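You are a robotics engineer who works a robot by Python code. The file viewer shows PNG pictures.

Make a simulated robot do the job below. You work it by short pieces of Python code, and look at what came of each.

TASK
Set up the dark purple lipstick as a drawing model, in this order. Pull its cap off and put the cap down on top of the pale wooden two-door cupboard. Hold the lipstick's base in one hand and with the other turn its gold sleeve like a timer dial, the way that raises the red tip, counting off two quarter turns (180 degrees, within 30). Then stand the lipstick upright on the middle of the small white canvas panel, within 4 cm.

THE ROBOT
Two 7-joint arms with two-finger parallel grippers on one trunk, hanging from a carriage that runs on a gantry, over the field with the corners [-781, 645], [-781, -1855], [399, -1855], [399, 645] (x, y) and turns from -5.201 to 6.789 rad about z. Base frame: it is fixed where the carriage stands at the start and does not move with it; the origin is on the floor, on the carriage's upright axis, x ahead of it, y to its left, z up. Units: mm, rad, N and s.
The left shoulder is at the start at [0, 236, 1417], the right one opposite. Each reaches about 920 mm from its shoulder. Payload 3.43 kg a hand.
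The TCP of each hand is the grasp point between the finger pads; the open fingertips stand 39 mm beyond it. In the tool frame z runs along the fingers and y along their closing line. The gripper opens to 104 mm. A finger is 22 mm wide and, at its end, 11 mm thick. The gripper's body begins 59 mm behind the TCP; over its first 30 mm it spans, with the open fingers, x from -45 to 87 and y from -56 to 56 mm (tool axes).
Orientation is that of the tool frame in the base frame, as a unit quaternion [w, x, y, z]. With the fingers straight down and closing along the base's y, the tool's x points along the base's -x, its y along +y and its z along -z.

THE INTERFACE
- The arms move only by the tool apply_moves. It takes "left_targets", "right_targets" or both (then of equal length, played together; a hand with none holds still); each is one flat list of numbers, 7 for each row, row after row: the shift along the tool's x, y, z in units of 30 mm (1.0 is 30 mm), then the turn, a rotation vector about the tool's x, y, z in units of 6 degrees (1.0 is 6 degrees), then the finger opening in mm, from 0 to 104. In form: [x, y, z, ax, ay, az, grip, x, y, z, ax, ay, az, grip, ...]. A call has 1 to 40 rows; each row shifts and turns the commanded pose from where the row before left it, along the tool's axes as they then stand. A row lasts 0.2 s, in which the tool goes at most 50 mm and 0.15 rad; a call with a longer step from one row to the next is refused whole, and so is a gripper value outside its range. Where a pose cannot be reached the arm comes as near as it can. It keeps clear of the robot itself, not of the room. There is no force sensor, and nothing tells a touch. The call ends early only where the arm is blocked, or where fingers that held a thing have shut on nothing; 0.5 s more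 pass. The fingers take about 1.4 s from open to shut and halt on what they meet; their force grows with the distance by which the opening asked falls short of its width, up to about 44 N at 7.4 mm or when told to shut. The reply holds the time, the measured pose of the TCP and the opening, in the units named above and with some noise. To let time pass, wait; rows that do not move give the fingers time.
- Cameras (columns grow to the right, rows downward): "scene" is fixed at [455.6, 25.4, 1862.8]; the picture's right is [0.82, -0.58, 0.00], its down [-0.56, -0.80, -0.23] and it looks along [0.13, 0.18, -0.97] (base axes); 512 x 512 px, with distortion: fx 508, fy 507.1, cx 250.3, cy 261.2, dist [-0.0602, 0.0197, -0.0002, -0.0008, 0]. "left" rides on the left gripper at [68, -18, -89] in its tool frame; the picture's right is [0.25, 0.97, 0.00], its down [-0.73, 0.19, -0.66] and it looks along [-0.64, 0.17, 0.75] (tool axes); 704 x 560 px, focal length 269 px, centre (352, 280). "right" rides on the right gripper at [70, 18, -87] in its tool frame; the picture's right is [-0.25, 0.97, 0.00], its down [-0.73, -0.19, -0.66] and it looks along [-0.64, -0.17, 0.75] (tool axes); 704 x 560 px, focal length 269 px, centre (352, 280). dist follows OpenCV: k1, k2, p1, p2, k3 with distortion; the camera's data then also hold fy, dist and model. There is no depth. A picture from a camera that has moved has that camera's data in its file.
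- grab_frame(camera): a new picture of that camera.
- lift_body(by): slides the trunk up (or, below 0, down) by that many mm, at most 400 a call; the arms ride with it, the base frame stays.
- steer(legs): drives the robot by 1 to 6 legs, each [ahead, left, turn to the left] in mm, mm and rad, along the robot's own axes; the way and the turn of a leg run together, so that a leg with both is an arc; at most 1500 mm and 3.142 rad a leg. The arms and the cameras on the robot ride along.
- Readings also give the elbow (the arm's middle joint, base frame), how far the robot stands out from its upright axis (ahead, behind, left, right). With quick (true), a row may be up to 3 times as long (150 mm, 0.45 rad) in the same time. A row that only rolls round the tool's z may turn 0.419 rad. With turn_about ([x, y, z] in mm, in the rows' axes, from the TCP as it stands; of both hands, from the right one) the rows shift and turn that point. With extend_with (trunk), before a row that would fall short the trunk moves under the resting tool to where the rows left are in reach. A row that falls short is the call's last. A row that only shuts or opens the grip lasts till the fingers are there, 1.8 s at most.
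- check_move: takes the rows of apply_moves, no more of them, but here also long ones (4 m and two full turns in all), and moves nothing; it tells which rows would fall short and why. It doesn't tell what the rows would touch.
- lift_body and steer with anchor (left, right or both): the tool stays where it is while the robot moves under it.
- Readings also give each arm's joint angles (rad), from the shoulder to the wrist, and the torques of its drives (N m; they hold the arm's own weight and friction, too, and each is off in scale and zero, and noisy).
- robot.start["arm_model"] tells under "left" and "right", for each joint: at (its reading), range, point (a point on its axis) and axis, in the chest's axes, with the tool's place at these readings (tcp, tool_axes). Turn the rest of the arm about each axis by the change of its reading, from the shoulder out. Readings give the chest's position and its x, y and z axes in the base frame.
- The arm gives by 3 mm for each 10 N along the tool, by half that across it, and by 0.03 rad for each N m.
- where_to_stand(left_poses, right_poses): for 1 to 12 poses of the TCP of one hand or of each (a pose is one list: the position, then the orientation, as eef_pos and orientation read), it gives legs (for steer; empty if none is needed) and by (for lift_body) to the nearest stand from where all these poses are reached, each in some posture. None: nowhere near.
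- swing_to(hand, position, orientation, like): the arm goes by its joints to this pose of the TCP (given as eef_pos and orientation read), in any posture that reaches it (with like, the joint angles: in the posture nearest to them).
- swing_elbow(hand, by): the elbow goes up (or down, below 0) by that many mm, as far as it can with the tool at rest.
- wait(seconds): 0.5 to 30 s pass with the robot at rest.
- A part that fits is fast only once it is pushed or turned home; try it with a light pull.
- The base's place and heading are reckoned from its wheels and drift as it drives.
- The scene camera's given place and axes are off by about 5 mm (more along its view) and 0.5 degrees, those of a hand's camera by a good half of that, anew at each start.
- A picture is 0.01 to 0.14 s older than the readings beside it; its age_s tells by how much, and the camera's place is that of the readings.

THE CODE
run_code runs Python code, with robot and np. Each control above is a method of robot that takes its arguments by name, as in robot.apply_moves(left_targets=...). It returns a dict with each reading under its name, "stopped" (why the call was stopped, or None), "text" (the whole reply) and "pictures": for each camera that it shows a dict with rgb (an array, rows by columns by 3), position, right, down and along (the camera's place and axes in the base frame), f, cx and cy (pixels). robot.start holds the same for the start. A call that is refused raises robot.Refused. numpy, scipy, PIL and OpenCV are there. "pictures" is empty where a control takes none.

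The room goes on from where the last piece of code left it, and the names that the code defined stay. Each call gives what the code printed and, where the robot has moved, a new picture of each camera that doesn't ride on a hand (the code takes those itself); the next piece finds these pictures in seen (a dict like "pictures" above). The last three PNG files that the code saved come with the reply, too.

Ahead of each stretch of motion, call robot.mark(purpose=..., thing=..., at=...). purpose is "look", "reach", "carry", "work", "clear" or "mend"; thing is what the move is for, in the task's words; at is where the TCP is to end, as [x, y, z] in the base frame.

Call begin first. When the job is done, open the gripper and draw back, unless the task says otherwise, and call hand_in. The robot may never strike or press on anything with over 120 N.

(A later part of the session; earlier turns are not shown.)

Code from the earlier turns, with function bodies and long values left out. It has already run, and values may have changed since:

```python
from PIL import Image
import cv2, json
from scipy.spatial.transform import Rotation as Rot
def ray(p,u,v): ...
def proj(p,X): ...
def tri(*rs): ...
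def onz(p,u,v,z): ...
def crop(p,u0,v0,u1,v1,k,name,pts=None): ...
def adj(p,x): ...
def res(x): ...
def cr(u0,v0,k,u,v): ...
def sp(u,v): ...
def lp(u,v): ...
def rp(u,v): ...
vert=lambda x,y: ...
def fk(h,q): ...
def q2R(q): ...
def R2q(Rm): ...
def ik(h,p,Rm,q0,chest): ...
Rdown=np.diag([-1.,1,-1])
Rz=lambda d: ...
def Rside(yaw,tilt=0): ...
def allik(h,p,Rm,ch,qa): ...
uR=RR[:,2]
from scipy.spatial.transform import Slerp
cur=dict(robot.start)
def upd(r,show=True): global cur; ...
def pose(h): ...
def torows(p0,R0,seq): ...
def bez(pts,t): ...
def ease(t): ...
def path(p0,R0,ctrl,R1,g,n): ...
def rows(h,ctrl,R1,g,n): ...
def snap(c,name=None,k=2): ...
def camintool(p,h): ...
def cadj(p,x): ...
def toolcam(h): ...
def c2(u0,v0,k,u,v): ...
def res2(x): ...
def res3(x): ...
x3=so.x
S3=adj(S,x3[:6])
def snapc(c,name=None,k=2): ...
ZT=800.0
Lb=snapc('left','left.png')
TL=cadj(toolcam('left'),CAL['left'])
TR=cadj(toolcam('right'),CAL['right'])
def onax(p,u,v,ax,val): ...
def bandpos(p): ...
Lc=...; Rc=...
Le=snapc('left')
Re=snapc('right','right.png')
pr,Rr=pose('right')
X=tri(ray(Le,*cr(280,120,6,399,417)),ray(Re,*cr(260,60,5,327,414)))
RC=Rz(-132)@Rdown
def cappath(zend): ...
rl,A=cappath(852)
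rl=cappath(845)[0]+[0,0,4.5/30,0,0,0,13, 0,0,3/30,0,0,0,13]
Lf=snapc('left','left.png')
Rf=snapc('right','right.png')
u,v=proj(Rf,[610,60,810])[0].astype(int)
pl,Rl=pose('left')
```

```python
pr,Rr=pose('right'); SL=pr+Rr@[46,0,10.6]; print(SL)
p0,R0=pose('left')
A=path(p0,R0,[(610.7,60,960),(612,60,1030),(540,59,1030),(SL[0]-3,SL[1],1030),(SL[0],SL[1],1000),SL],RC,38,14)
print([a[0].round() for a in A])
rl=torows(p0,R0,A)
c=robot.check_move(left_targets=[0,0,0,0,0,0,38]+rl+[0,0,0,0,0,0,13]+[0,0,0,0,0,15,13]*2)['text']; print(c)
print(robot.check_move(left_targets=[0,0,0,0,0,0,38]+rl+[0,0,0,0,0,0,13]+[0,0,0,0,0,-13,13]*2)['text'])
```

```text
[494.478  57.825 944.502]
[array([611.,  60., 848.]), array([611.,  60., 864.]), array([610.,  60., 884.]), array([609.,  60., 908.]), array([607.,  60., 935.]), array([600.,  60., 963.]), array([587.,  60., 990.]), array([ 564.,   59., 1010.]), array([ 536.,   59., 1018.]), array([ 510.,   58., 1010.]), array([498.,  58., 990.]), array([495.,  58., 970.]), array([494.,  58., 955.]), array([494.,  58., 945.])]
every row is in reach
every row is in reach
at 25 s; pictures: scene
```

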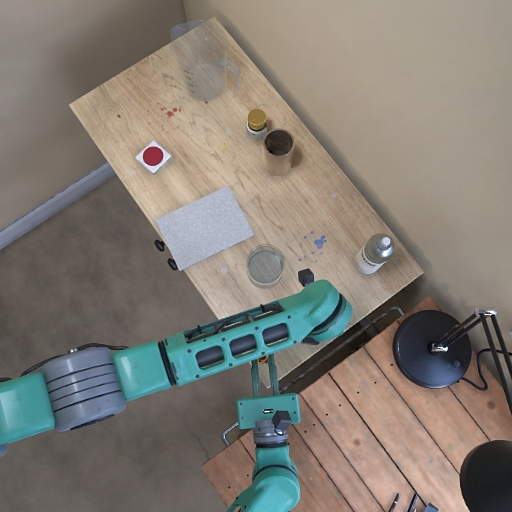

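```python
robot.mark(purpose='clear',thing="lipstick's cap",at=[float(v) for v in p0])
r=upd(robot.apply_moves(left_targets=[0,0,0,0,0,0,38]),False)
robot.mark(purpose='reach',thing='gold sleeve',at=[float(v) for v in SL])
r=upd(robot.apply_moves(left_targets=rl))
Lg=snapc('left'); Rg=snapc('right','right.png'); crop(Lg,290,180,410,300,8,'a.png'); crop(Rg,260,90,400,250,7,'b.png')
```

```text
t 29.3 stopped None chest [0.1, 0.1, 1299.8]
  left [493.8, 57.0, 943.4] x [0.668 0.744 0.001] z [-0.004  0.005 -1.   ] g 38.5 
     q [-0.347, -0.047, 1.143, 0.737, 2.281, 2.325, 0.326] tq [0.76, 20.03, 14.11, 12.97, 0.17, -0.1, 0.03]
  right [489.0, 48.7, 898.4] x [0. 0. 1.] z [0.496 0.868 0.   ] g 20.7 
     q [-0.253, -0.211, 0.361, 1.285, 1.951, -0.939, 1.632] tq [-0.85, 9.76, 12.95, 11.56, 0.91, -0.06, 0.17]
at 29 s; pictures: scene, right.png, a.png, b.png
```

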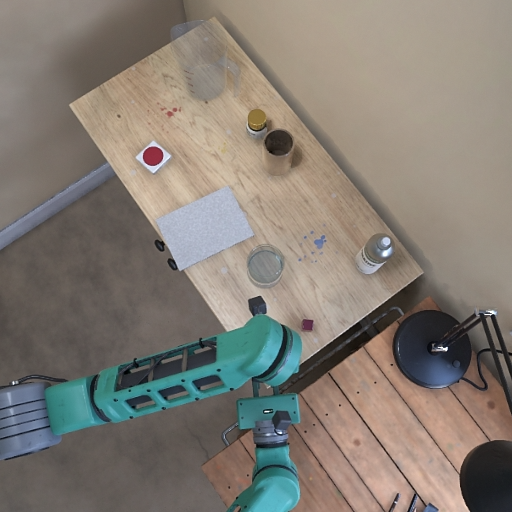

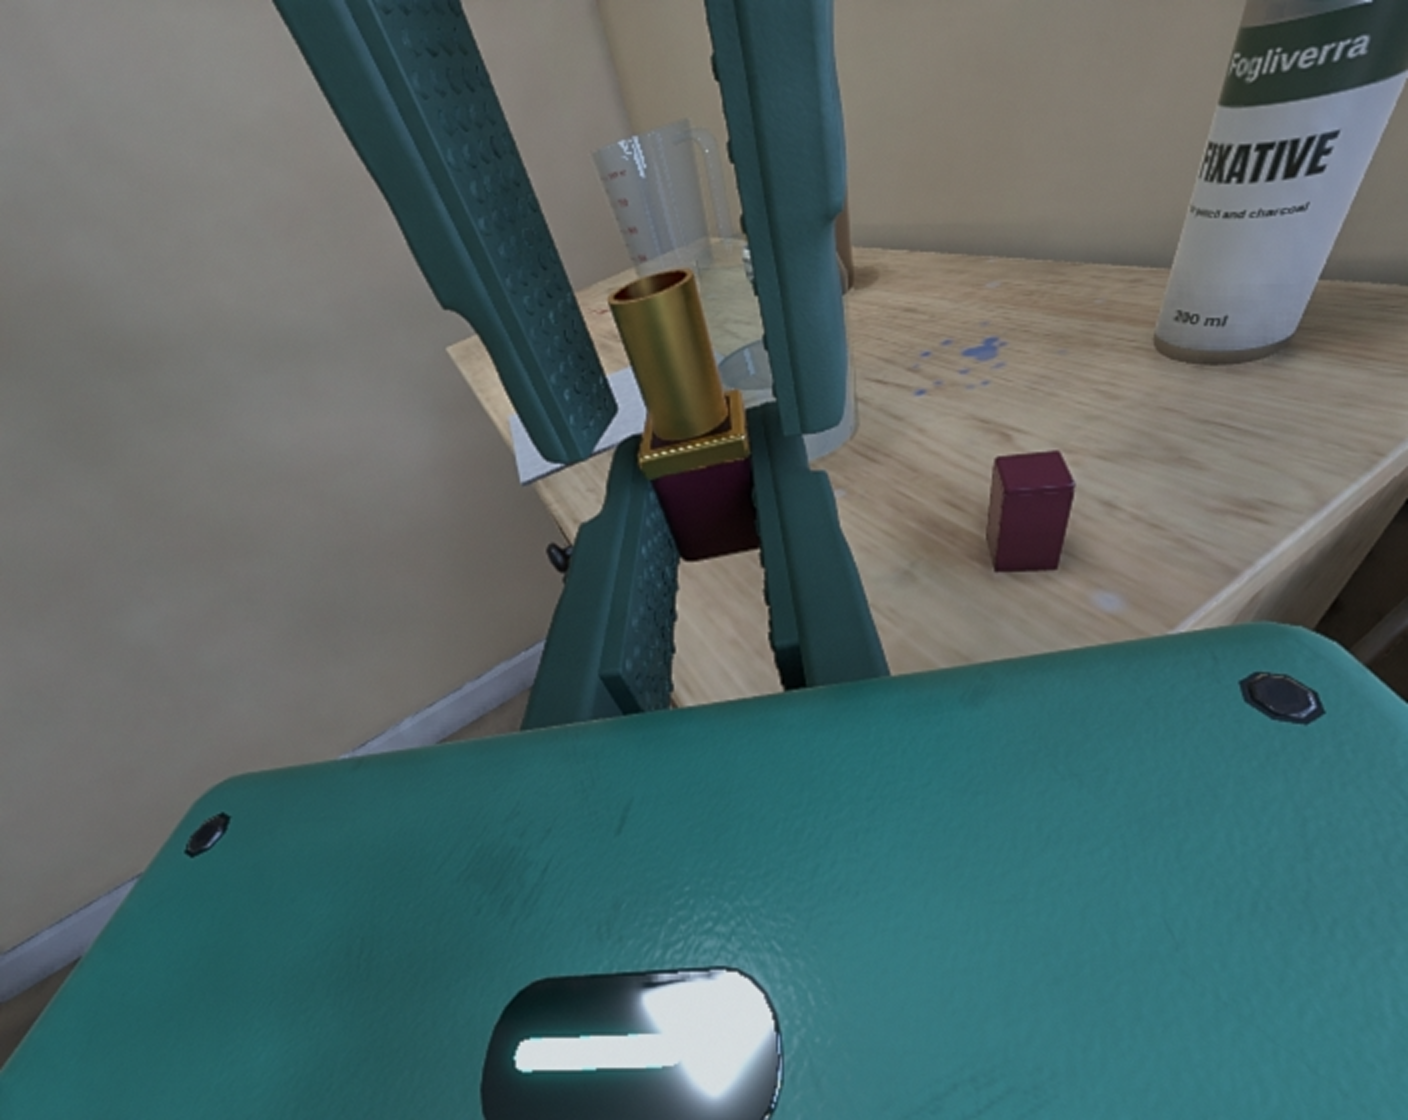

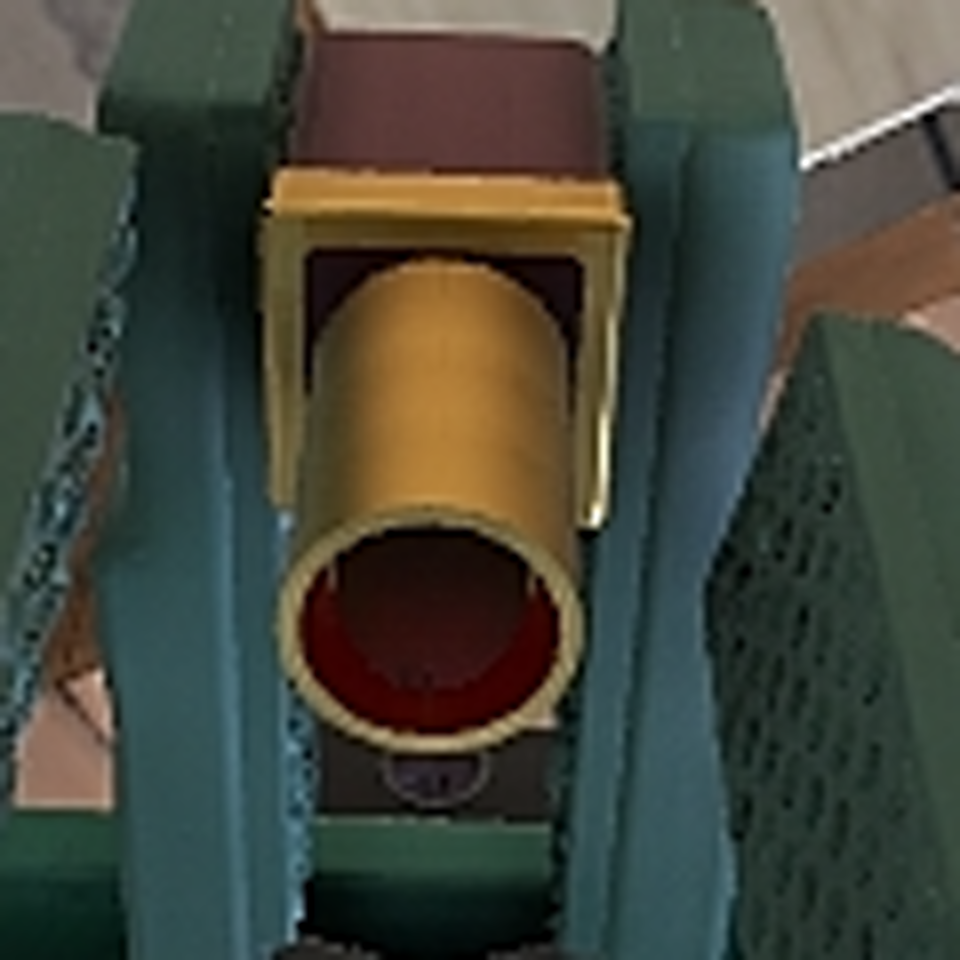

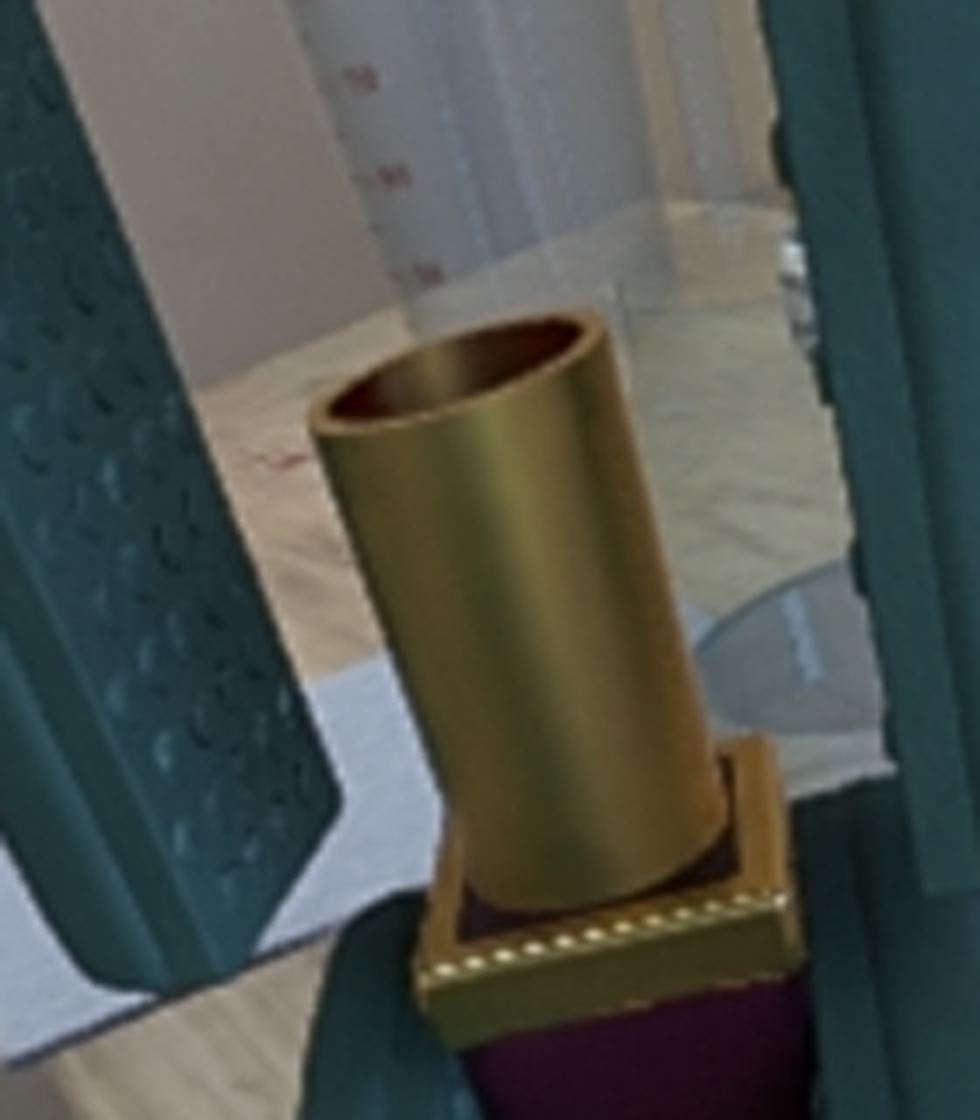

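```python
pl,Rl=pose('left')
X=tri(ray(Lg,*cr(290,180,8,431,629)),ray(Rg,*cr(260,90,7,457,374))); print(X,Rl.T@(X[0]-pl))
print(onax(TL,*cr(290,180,8,431,629),2,1.3))
c=[onax(TL,*cr(290,180,8,*q),2,28.5) for q in [(262,208),(632,216),(604,530),(275,515)]]; print(c,np.mean(c,0))
print('left tips seen from right',[Rl.T@(onz(Rg,u/2-.5,v/2-.5,pl[2]-26.7)-pl) for u,v in [(587,458),(618,410),(783,436)]])
```

```text
(array([494.2,  57. , 942.9]), [0.1, 0.1]) [0.267 0.301 0.498]
[ 0.2 -0.2  1.3]
[array([  7.4, -12.7,  28.5]), array([12.4,  8.1, 28.5]), array([-8.8, 12.8, 28.5]), array([-13.1,  -8. ,  28.5])] [-0.525  0.05  28.5  ]
left tips seen from right [array([ -9.13 , -20.145,  26.822]), array([ 10.984, -20.205,  26.835]), array([-10.236,  20.512,  26.565])]
at 29 s; pictures: none, as the robot has not moved
```

```python
robot.mark(purpose='work',thing='gold sleeve',at=[float(v) for v in pl])
GS=13
r=upd(robot.apply_moves(left_targets=[0,0,0,0,0,0,GS]))
Lh=snapc('left'); Rh=snapc('right'); pT0,RT0=pose('left'); prT0,RrT0=pose('right')
r=upd(robot.apply_moves(left_targets=[0,0,0,0,0,1,GS]*3))
Li=snapc('left'); Ri=snapc('right')
def sheet(ps,box,k,name):
    u0,v0,u1,v1=box
    Image.fromarray(np.hstack([cv2.resize(p['rgb'][v0:v1,u0:u1],None,fx=k,fy=k,interpolation=cv2.INTER_CUBIC) for p in ps])).save(name)
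sheet([Lh,Li],(305,180,390,300),8,'a.png'); sheet([Rh,Ri],(285,110,385,250),7,'b.png')
```

```text
t 30.3 stopped None chest [0.1, 0.1, 1299.8]
  left [493.6, 57.3, 943.6] x [0.668 0.744 0.001] z [-0.004  0.005 -1.   ] g 15.5 
     q [-0.347, -0.049, 1.143, 0.738, 2.281, 2.327, 0.326] tq [0.23, 19.58, 13.58, 13.14, 0.15, -0.09, 0.04]
  right [489.0, 48.7, 898.5] x [0.001 0.001 1.   ] z [ 0.496  0.868 -0.001] g 20.7 
     q [-0.253, -0.211, 0.361, 1.285, 1.951, -0.941, 1.632] tq [-0.8, 9.24, 13.11, 11.43, 0.87, 0.14, 0.13]
t 31.3 stopped None chest [0.1, 0.1, 1299.8]
  left [493.6, 57.3, 943.9] x [0.865 0.502 0.002] z [-0.002  0.006 -1.   ] g 15.8 
     q [-0.347, -0.061, 1.18, 0.703, 2.293, 2.304, 0.028] tq [0.21, 19.61, 14.27, 13.23, 0.21, -0.14, 0.03]
  right [489.0, 48.6, 898.5] x [ 0.001 -0.001  1.   ] z [0.498 0.867 0.001] g 20.7 
     q [-0.253, -0.211, 0.361, 1.286, 1.951, -0.939, 1.632] tq [-0.57, 9.21, 12.63, 11.37, 0.77, -0.05, 0.09]
at 31 s; pictures: scene, a.png, b.png
```

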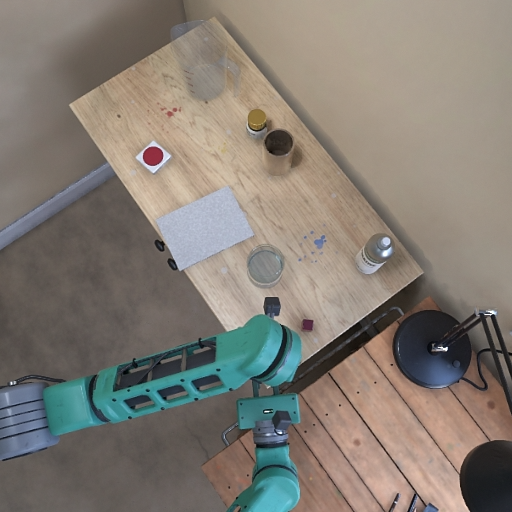

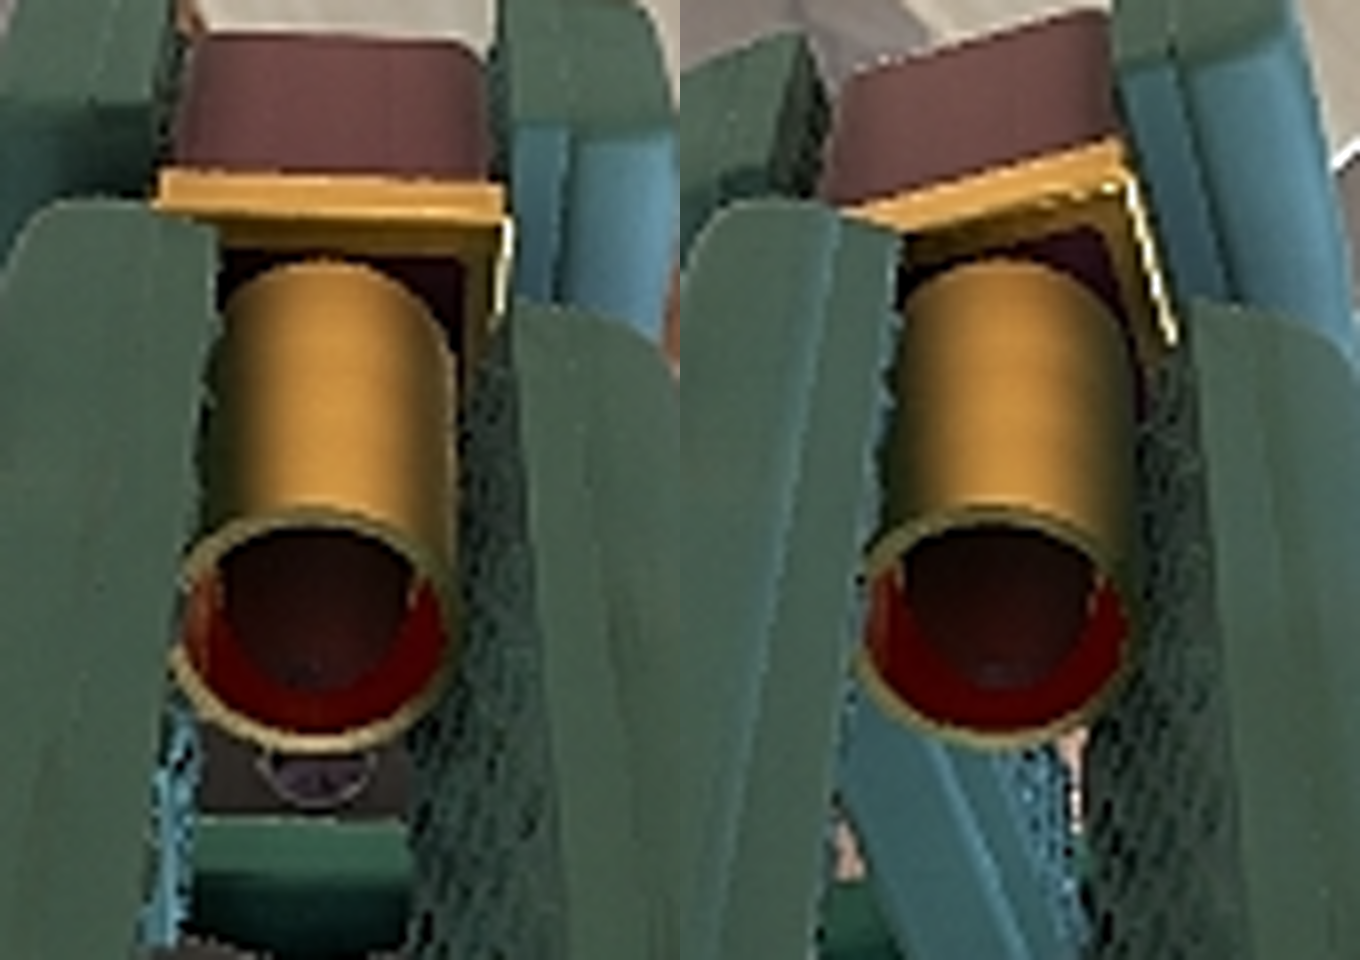

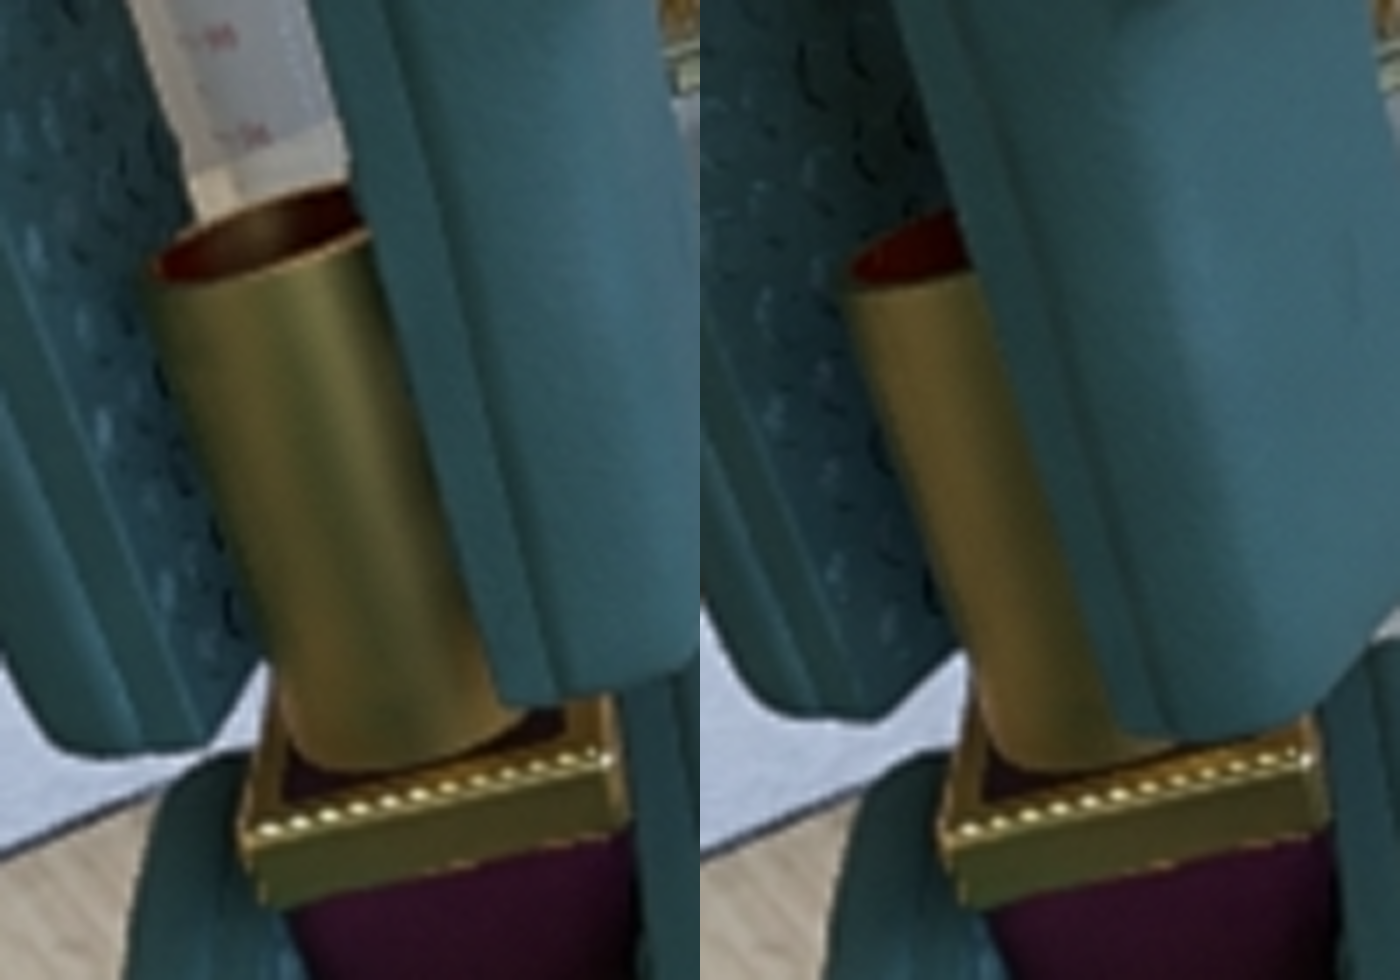

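```python
def avg(c,n=6):
    ps=[snapc(c) for _ in range(n)]; p=dict(ps[0]); p['rgb']=np.mean([q['rgb'] for q in ps],0).round().astype(np.uint8); return p
Li=avg('left')
def gam(p,g=0.5):
    q=dict(p); q['rgb']=(255*(p['rgb']/255.)**g).astype(np.uint8); return q
sheet([gam(Lg),gam(Lh),gam(Li)],(322,238,367,278),11,'a.png')
for p in [Lg,Lh,Li]:
    print(p['rgb'][260:275,342:346,1].mean(1).round(), '\n',p['rgb'][260:275,342:346,0].mean(1).round())
rr_=[robot.grab_frame(camera='left') for _ in range(8)]
print(rr_[0].keys())
if 'left_joint torques' in rr_[0]: print(np.mean([a['left_joint torques'] for a in rr_],0))
```

```text
[ 18.  18.  18.  20.  16.  18.   6.   6.   7.   7.   6.   2. 146. 146.  16.] 
 [ 52.  51.  52.  54.  50.  54.  50.  58.  62.  61.  54.  38. 168. 159.  26.]
[ 18.  18.  20.  20.  16.  16.  10.   6.   8.   8.   6.   4. 165. 156.  21.] 
 [ 42.  41.  42.  38.  34.  41.  50.  61.  67.  67.  59.  43. 189. 172.  32.]
[ 12.  12.  11.  21.  20.  19.   4.   2.   2.   2.   2.  43. 125. 110.  85.] 
 [ 38.  37.  34.  40.  40.  49.  50.  58.  61.  58.  48.  70. 133. 102.  61.]
dict_keys(['stopped', 'text', 'taken', 'pictures'])
at 31 s; pictures: a.png
```

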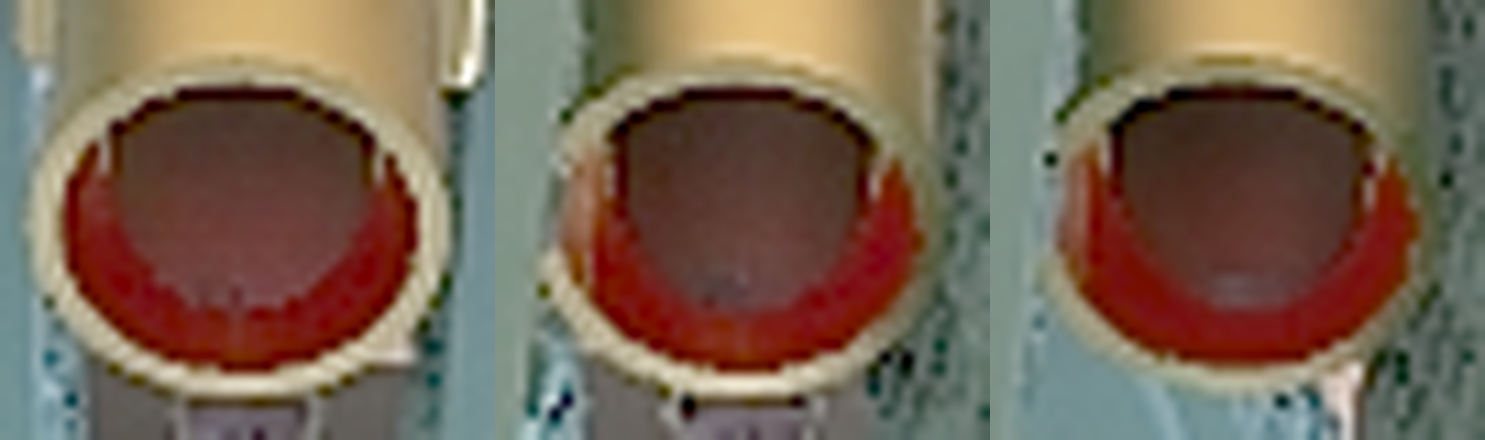

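```python
pT1,RT1=pose('left')
print(robot.check_move(left_targets=[0,0,0,0,0,-2.5,GS]*12)['text'])
r=upd(robot.apply_moves(left_targets=[0,0,0,0,0,-1,GS]+[0,0,0,0,0,-2,GS]*2))
Lj=avg('left'); Rj=avg('right')
sheet([gam(Li),gam(Lj)],(322,238,367,283),14,'a.png'); sheet([Rh,Rj],(285,110,385,250),7,'b.png')
print(Lj['rgb'][260:275,342:346,1].mean(1).round())
```

```text
every row is in reach
t 32.2 stopped None chest [0.1, 0.1, 1299.8]
  left [493.8, 56.8, 944.5] x [0.498 0.867 0.001] z [-0.001  0.002 -1.   ] g 15.8 
     q [-0.347, -0.037, 1.098, 0.787, 2.264, 2.351, 0.52] tq [0.21, 20.51, 14.22, 12.86, -0.03, 0.0, -0.06]
  right [489.0, 48.9, 898.7] x [ 0.001 -0.001  1.   ] z [0.498 0.867 0.001] g 20.7 
     q [-0.253, -0.211, 0.361, 1.285, 1.951, -0.939, 1.632] tq [-0.4, 9.28, 12.59, 10.7, 0.73, 0.14, 0.2]
[ 18.  20.  19.  21.  18.  31.  40.  41.  28.  10.   4.  43. 162. 142.  20.]
at 32 s; pictures: scene, a.png, b.png
```

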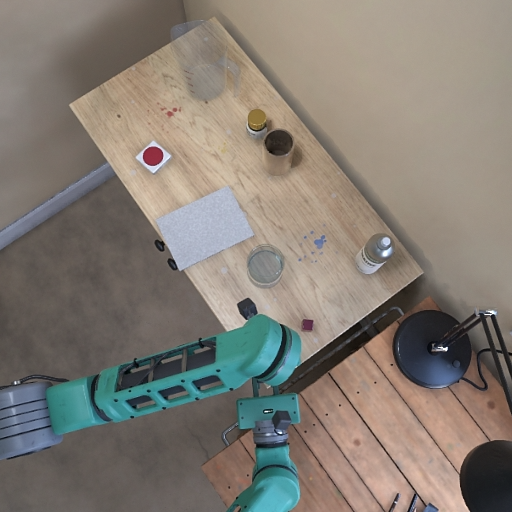

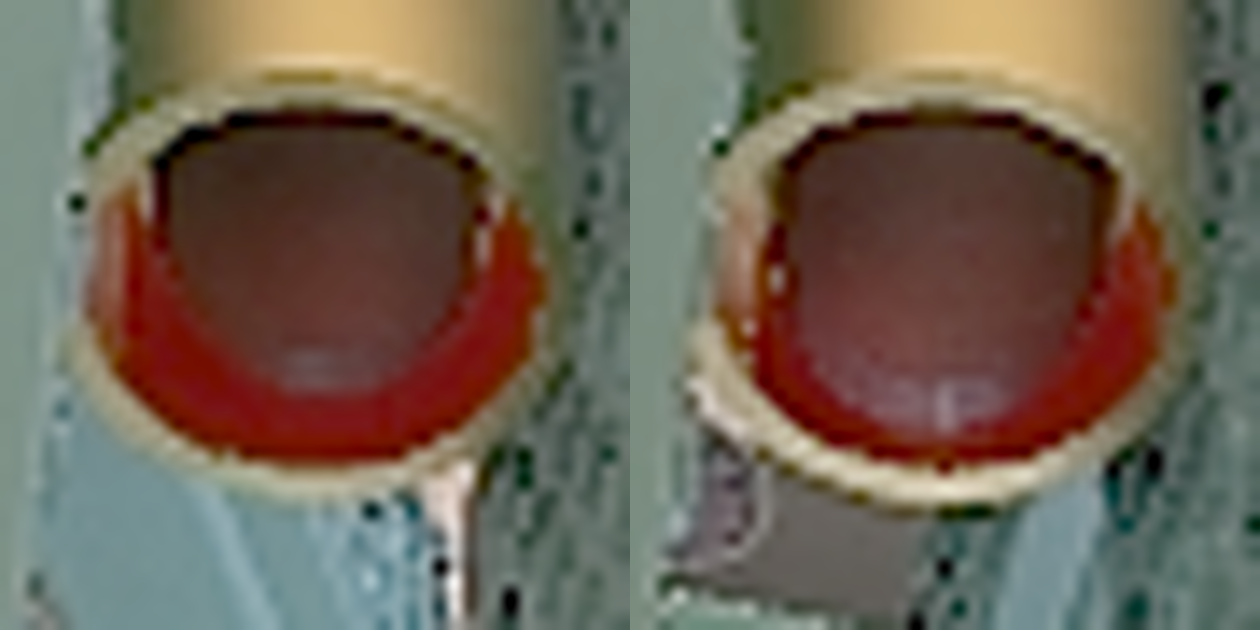

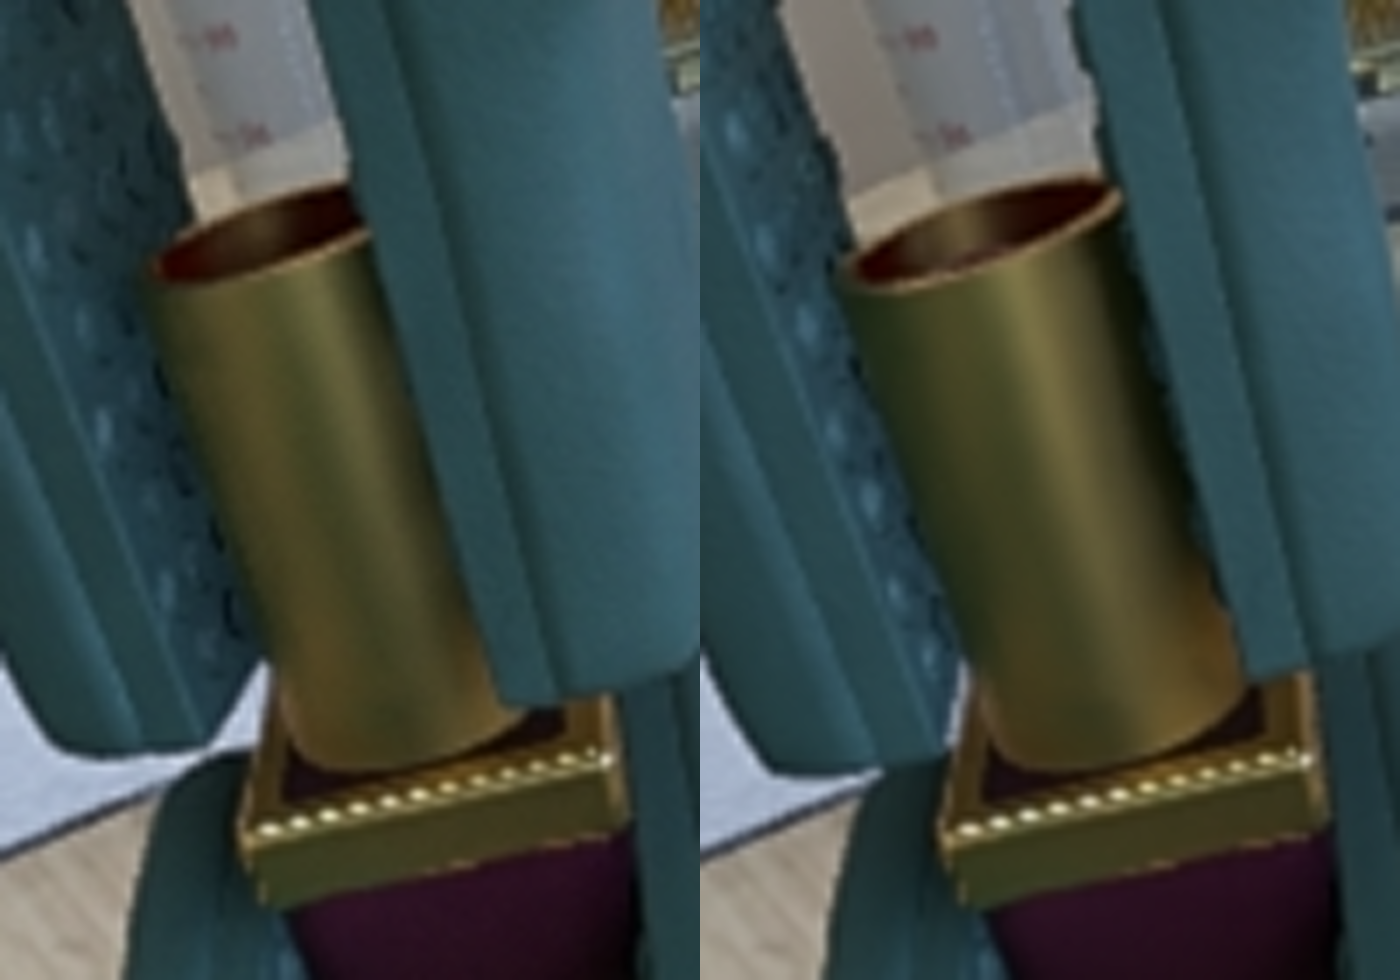

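```python
GS=9.5
def turned():
    a=RT1.T@pose('left')[1]; b=RrT0.T@pose('right')[1]
    return round(-np.degrees(np.arctan2(a[1,0],a[0,0]))%360,1), np.degrees(Rot.from_matrix(b).as_rotvec()).round(1)
r=upd(robot.apply_moves(left_targets=[0,0,0,0,0,-2.5,GS]*4)); print(turned())
Lk=avg('left'); Rk=avg('right')
sheet([gam(Li),gam(Lj),gam(Lk)],(315,190,380,295),8,'a.png'); sheet([Rj,Rk],(285,110,385,250),7,'b.png')
print(robot.check_move(left_targets=[0,0,0,0,0,-2.5,GS]*6)['text'])
```

```text
t 33.9 stopped None chest [0.1, 0.1, 1300.1]
  left [494.2, 56.7, 944.5] x [-0.501  0.865  0.003] z [-0.003  0.002 -1.   ] g 15.8 
     q [-0.346, 0.021, 0.941, 0.929, 2.208, 2.431, 1.508] tq [0.27, 20.81, 13.79, 12.67, 0.23, -0.09, -0.02]
  right [489.0, 48.7, 898.8] x [0. 0. 1.] z [0.499 0.867 0.   ] g 20.7 
     q [-0.253, -0.211, 0.361, 1.285, 1.951, -0.941, 1.63] tq [-0.3, 8.65, 12.09, 10.18, 0.73, 0.23, 0.18]
(np.float64(89.9), array([-0.2,  0.1, -0. ]))
every row is in reach
at 34 s; pictures: scene, a.png, b.png
```

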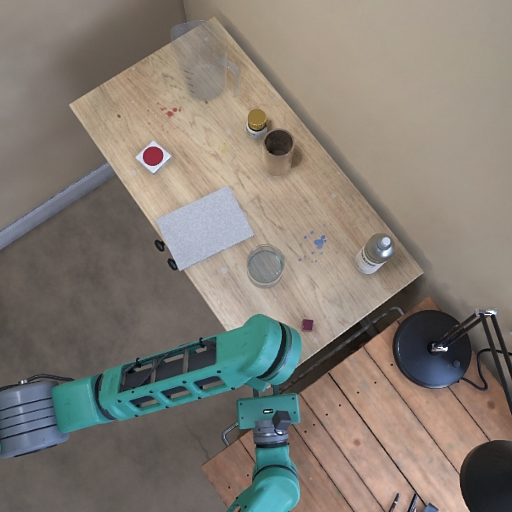

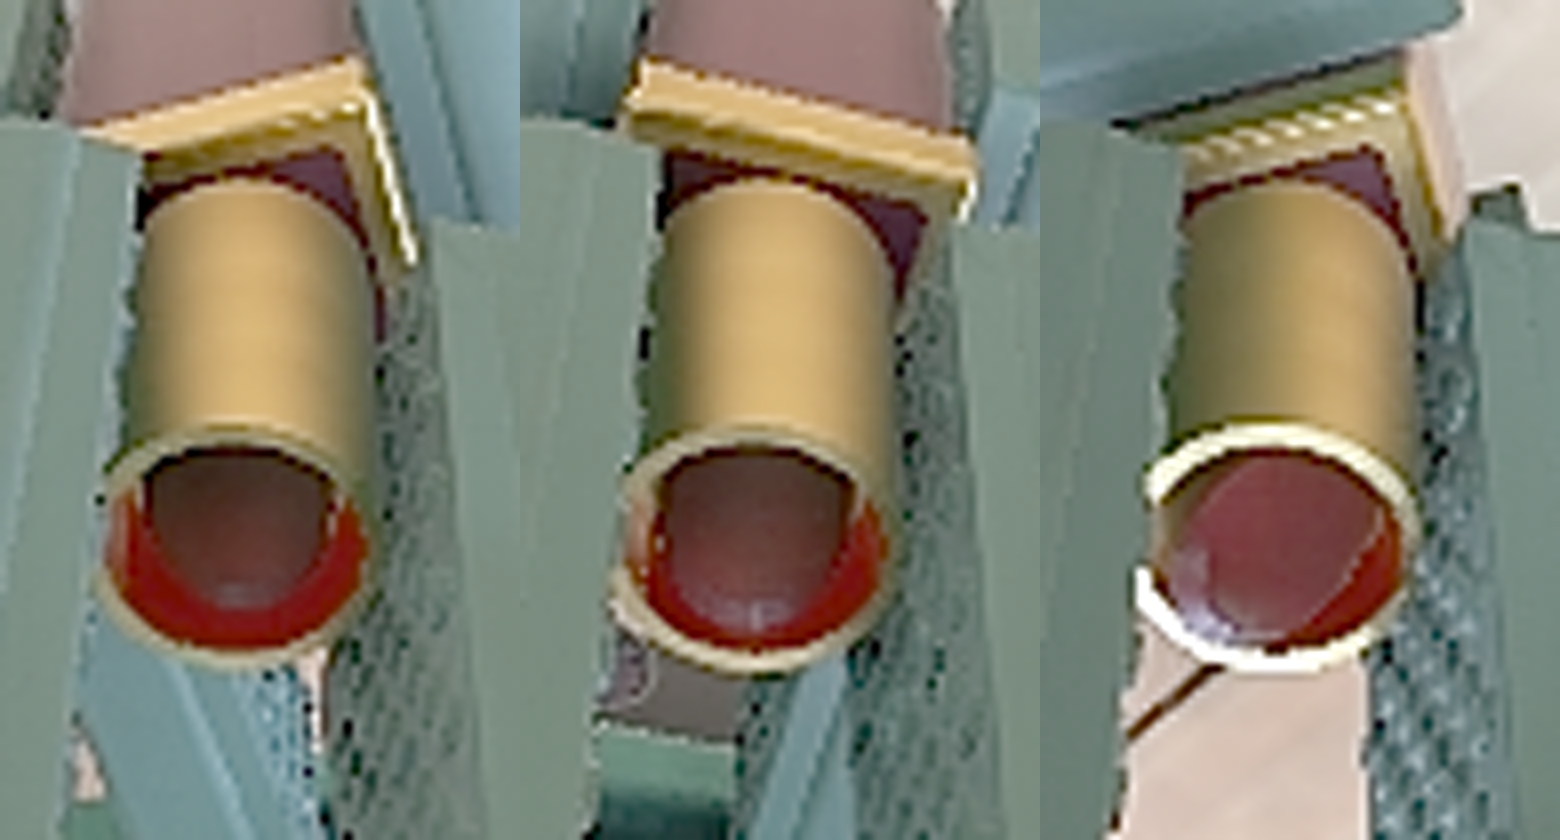

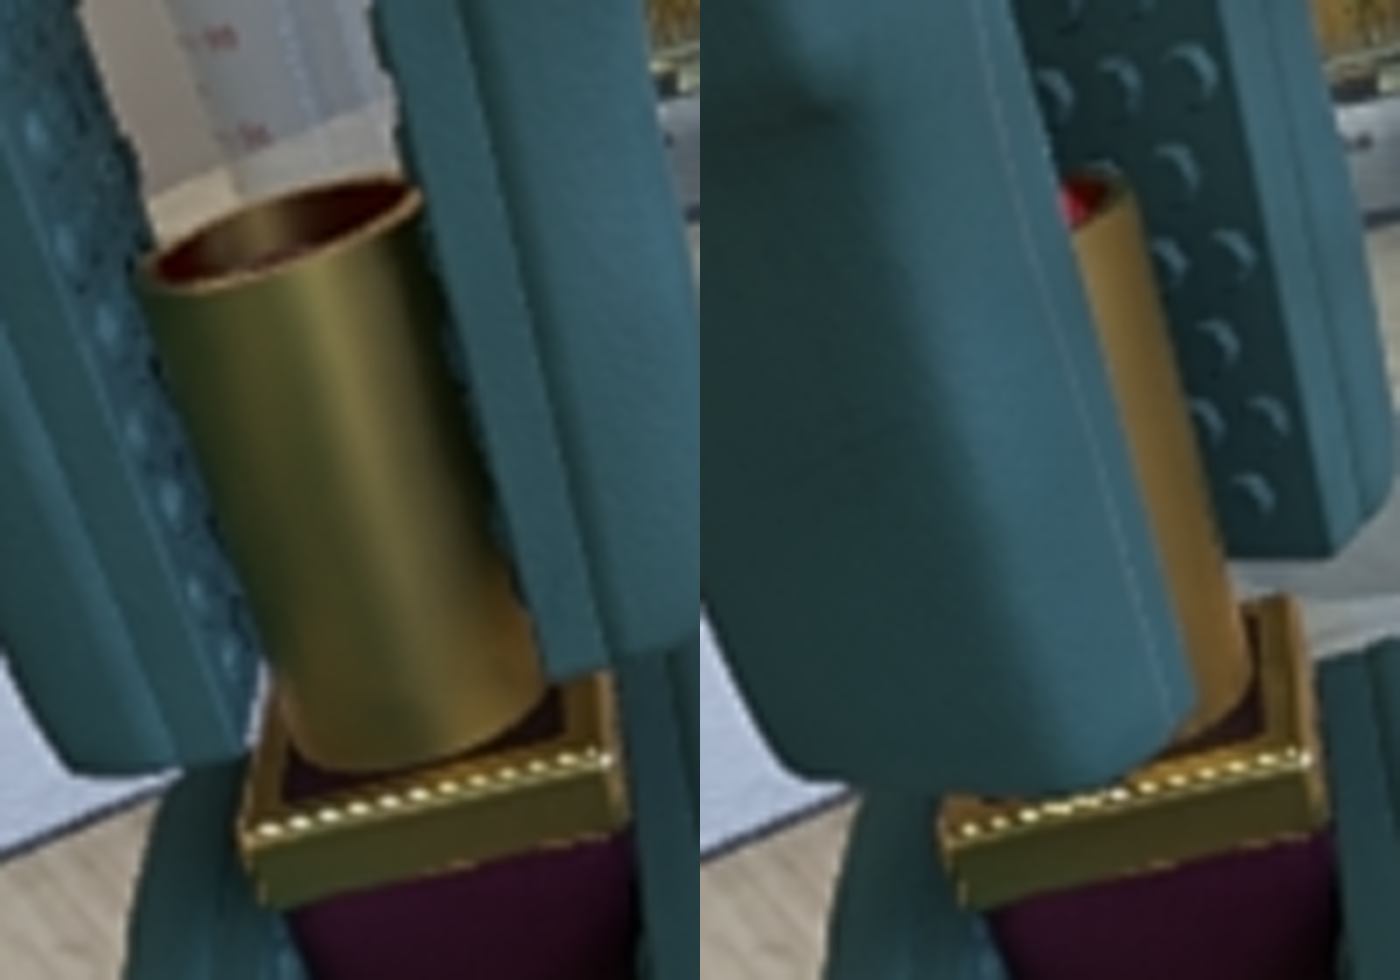

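```python
r=upd(robot.apply_moves(left_targets=[0,0,0,0,0,-2.5,GS]*6)); print(turned())
Ll=avg('left'); Rl_=avg('right')
sheet([gam(Lj),gam(Lk),gam(Ll)],(315,190,380,295),8,'a.png'); sheet([Rj,Rl_],(285,100,385,250),7,'b.png')
```

```text
t 35.6 stopped None chest [0.1, 0.1, 1299.7]
  left [494.7, 57.4, 944.0] x [-0.865 -0.502  0.003] z [-0.004  0.001 -1.   ] g 15.2 
     q [-0.346, 0.117, 0.705, 1.122, 2.122, 2.545, 2.993] tq [-0.26, 20.69, 13.22, 13.16, 0.12, -0.05, 0.02]
  right [489.0, 48.5, 898.4] x [ 0.    -0.003  1.   ] z [0.499 0.866 0.003] g 20.7 
     q [-0.253, -0.204, 0.347, 1.293, 1.955, -0.941, 1.632] tq [-0.38, 8.71, 12.36, 10.64, 0.77, 0.05, 0.06]
(np.float64(180.0), array([-0.2,  0.2,  0.1]))
at 36 s; pictures: scene, a.png, b.png
```

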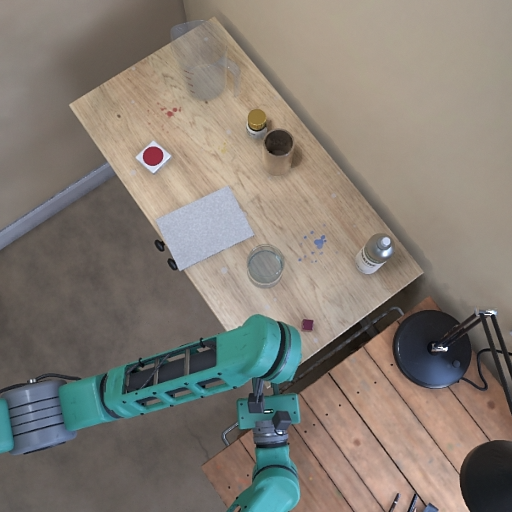

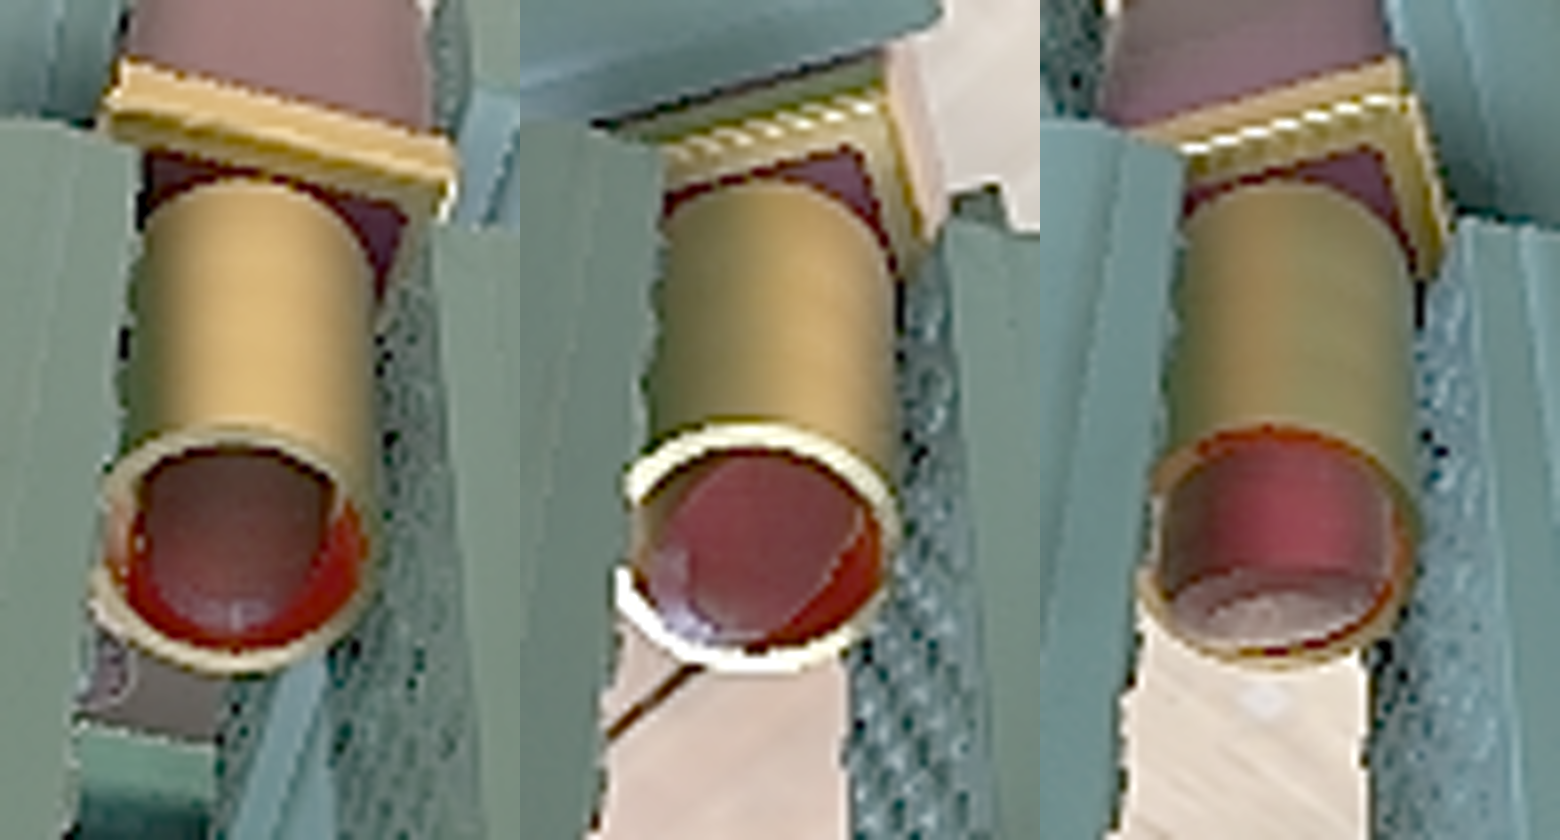

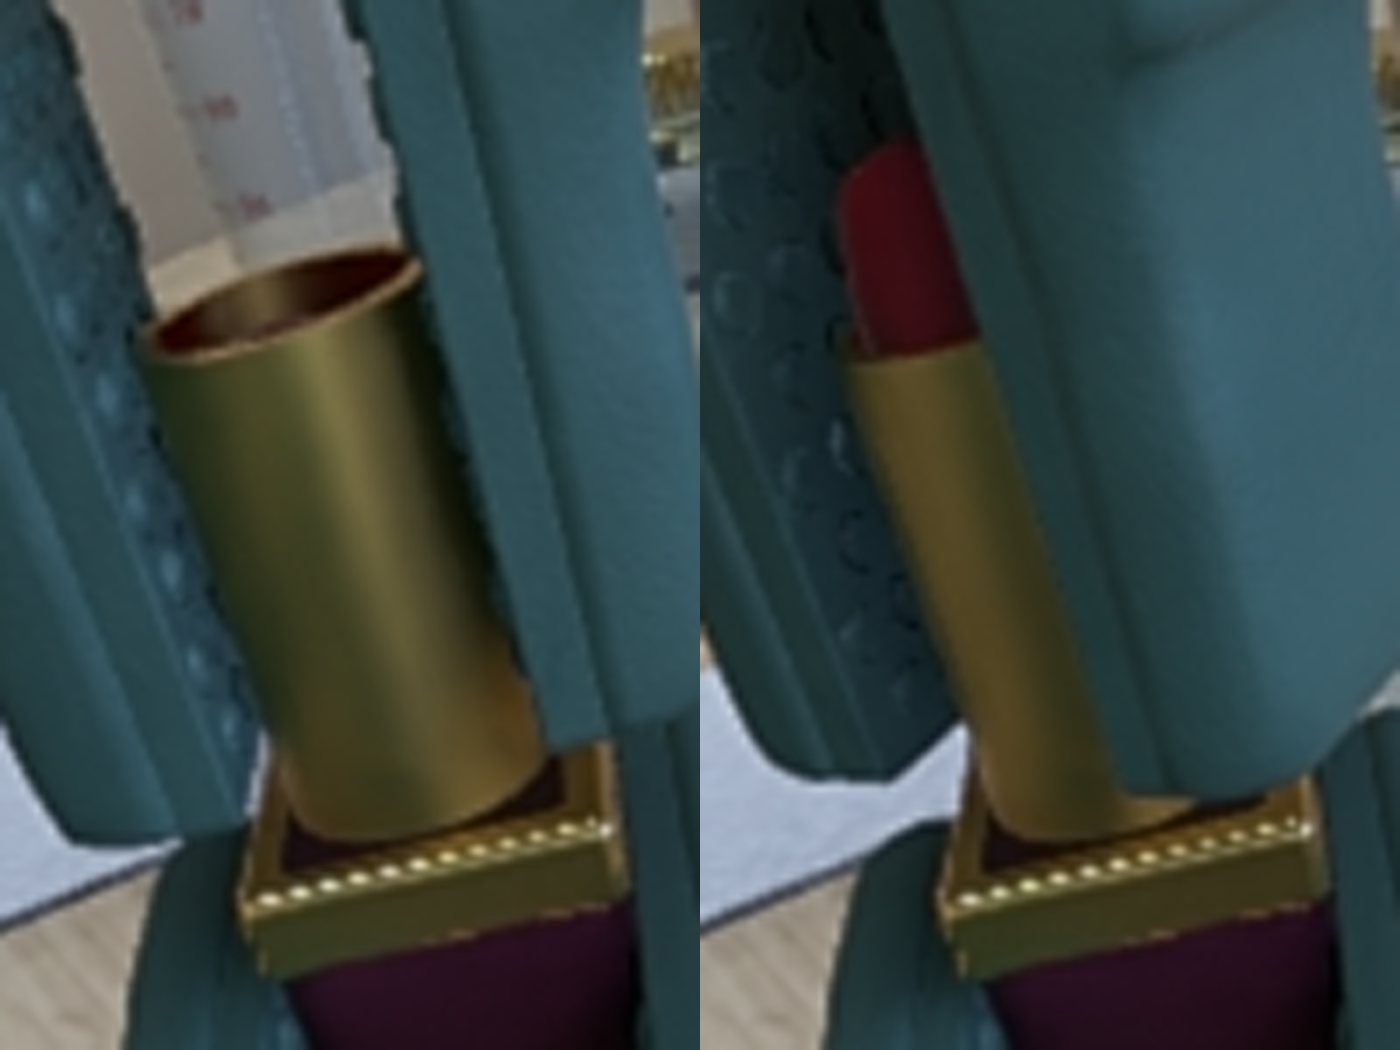

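```python
CC=x3[32:40].reshape(-1,2).mean(0); RP=Rz(15)@Rdown
p0,R0=pose('left'); pr,Rr=pose('right'); BOT=p0[2]-(pr[2]-11.4); print(CC,BOT)
A=path(p0,R0,[p0+70*uR,(470,220,965),(CC[0]-25,CC[1]+5,965),(CC[0],CC[1],935),(CC[0],CC[1],877)],RP,GS,13)
print([a[0].round() for a in A], min(np.hypot(a[0][0]-606,a[0][1]-205) for a in A))
rl=torows(p0,R0,A); back=pr-90*uR
rr=rows('right',[back],Rr,50,5)+[0,0,0,0,0,0,50]*8
c=robot.check_move(left_targets=rl,right_targets=rr)['text']; print(c)
if 'every row' in c:
    robot.mark(purpose='clear',thing="lipstick's base",at=[float(v) for v in back])
    r=upd(robot.apply_moves(right_targets=[0,0,0,0,0,0,50]),False); print(cur['left_grip_width'],cur['right_grip_width'])
    robot.mark(purpose='carry',thing='dark purple lipstick',at=[float(CC[0]),float(CC[1]),861.])
    r=upd(robot.apply_moves(left_targets=rl,right_targets=rr))
    Lm=snapc('left','left.png'); Rm=snapc('right','right.png'); sheet([Ll,Lm],(305,165,395,295),7,'a.png')
```

```text
[558.694 361.809] 57.0
[array([500.,  69., 944.]), array([504.,  89., 945.]), array([506., 114., 948.]), array([506., 145., 950.]), array([507., 180., 953.]), array([509., 217., 955.]), array([514., 255., 954.]), array([521., 292., 952.]), array([532., 324., 944.]), array([545., 348., 930.]), array([555., 360., 910.]), array([558., 362., 890.]), array([559., 362., 877.])] 97.92609709730718
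every row is in reach
15.2 49.5
t 39.6 stopped None chest [0.2, 0.2, 1300.0]
  left [560.4, 363.4, 878.4] x [-0.966 -0.26  -0.004] z [ 0.003  0.004 -1.   ] g 15.2 
     q [0.222, 0.309, 0.546, 0.887, 2.389, 2.155, 2.433] tq [0.56, 23.03, 12.88, 13.08, 0.18, -0.07, 0.02]
  right [444.2, -28.5, 898.2] x [ 0.001 -0.001  1.   ] z [0.498 0.867 0.001] g 49.5 
     q [-0.065, -0.386, 0.346, 1.477, 1.979, -1.162, 1.726] tq [-0.54, 6.19, 10.69, 10.92, 1.01, 0.1, 0.15]
at 40 s; pictures: scene, left.png, right.png, a.png
```

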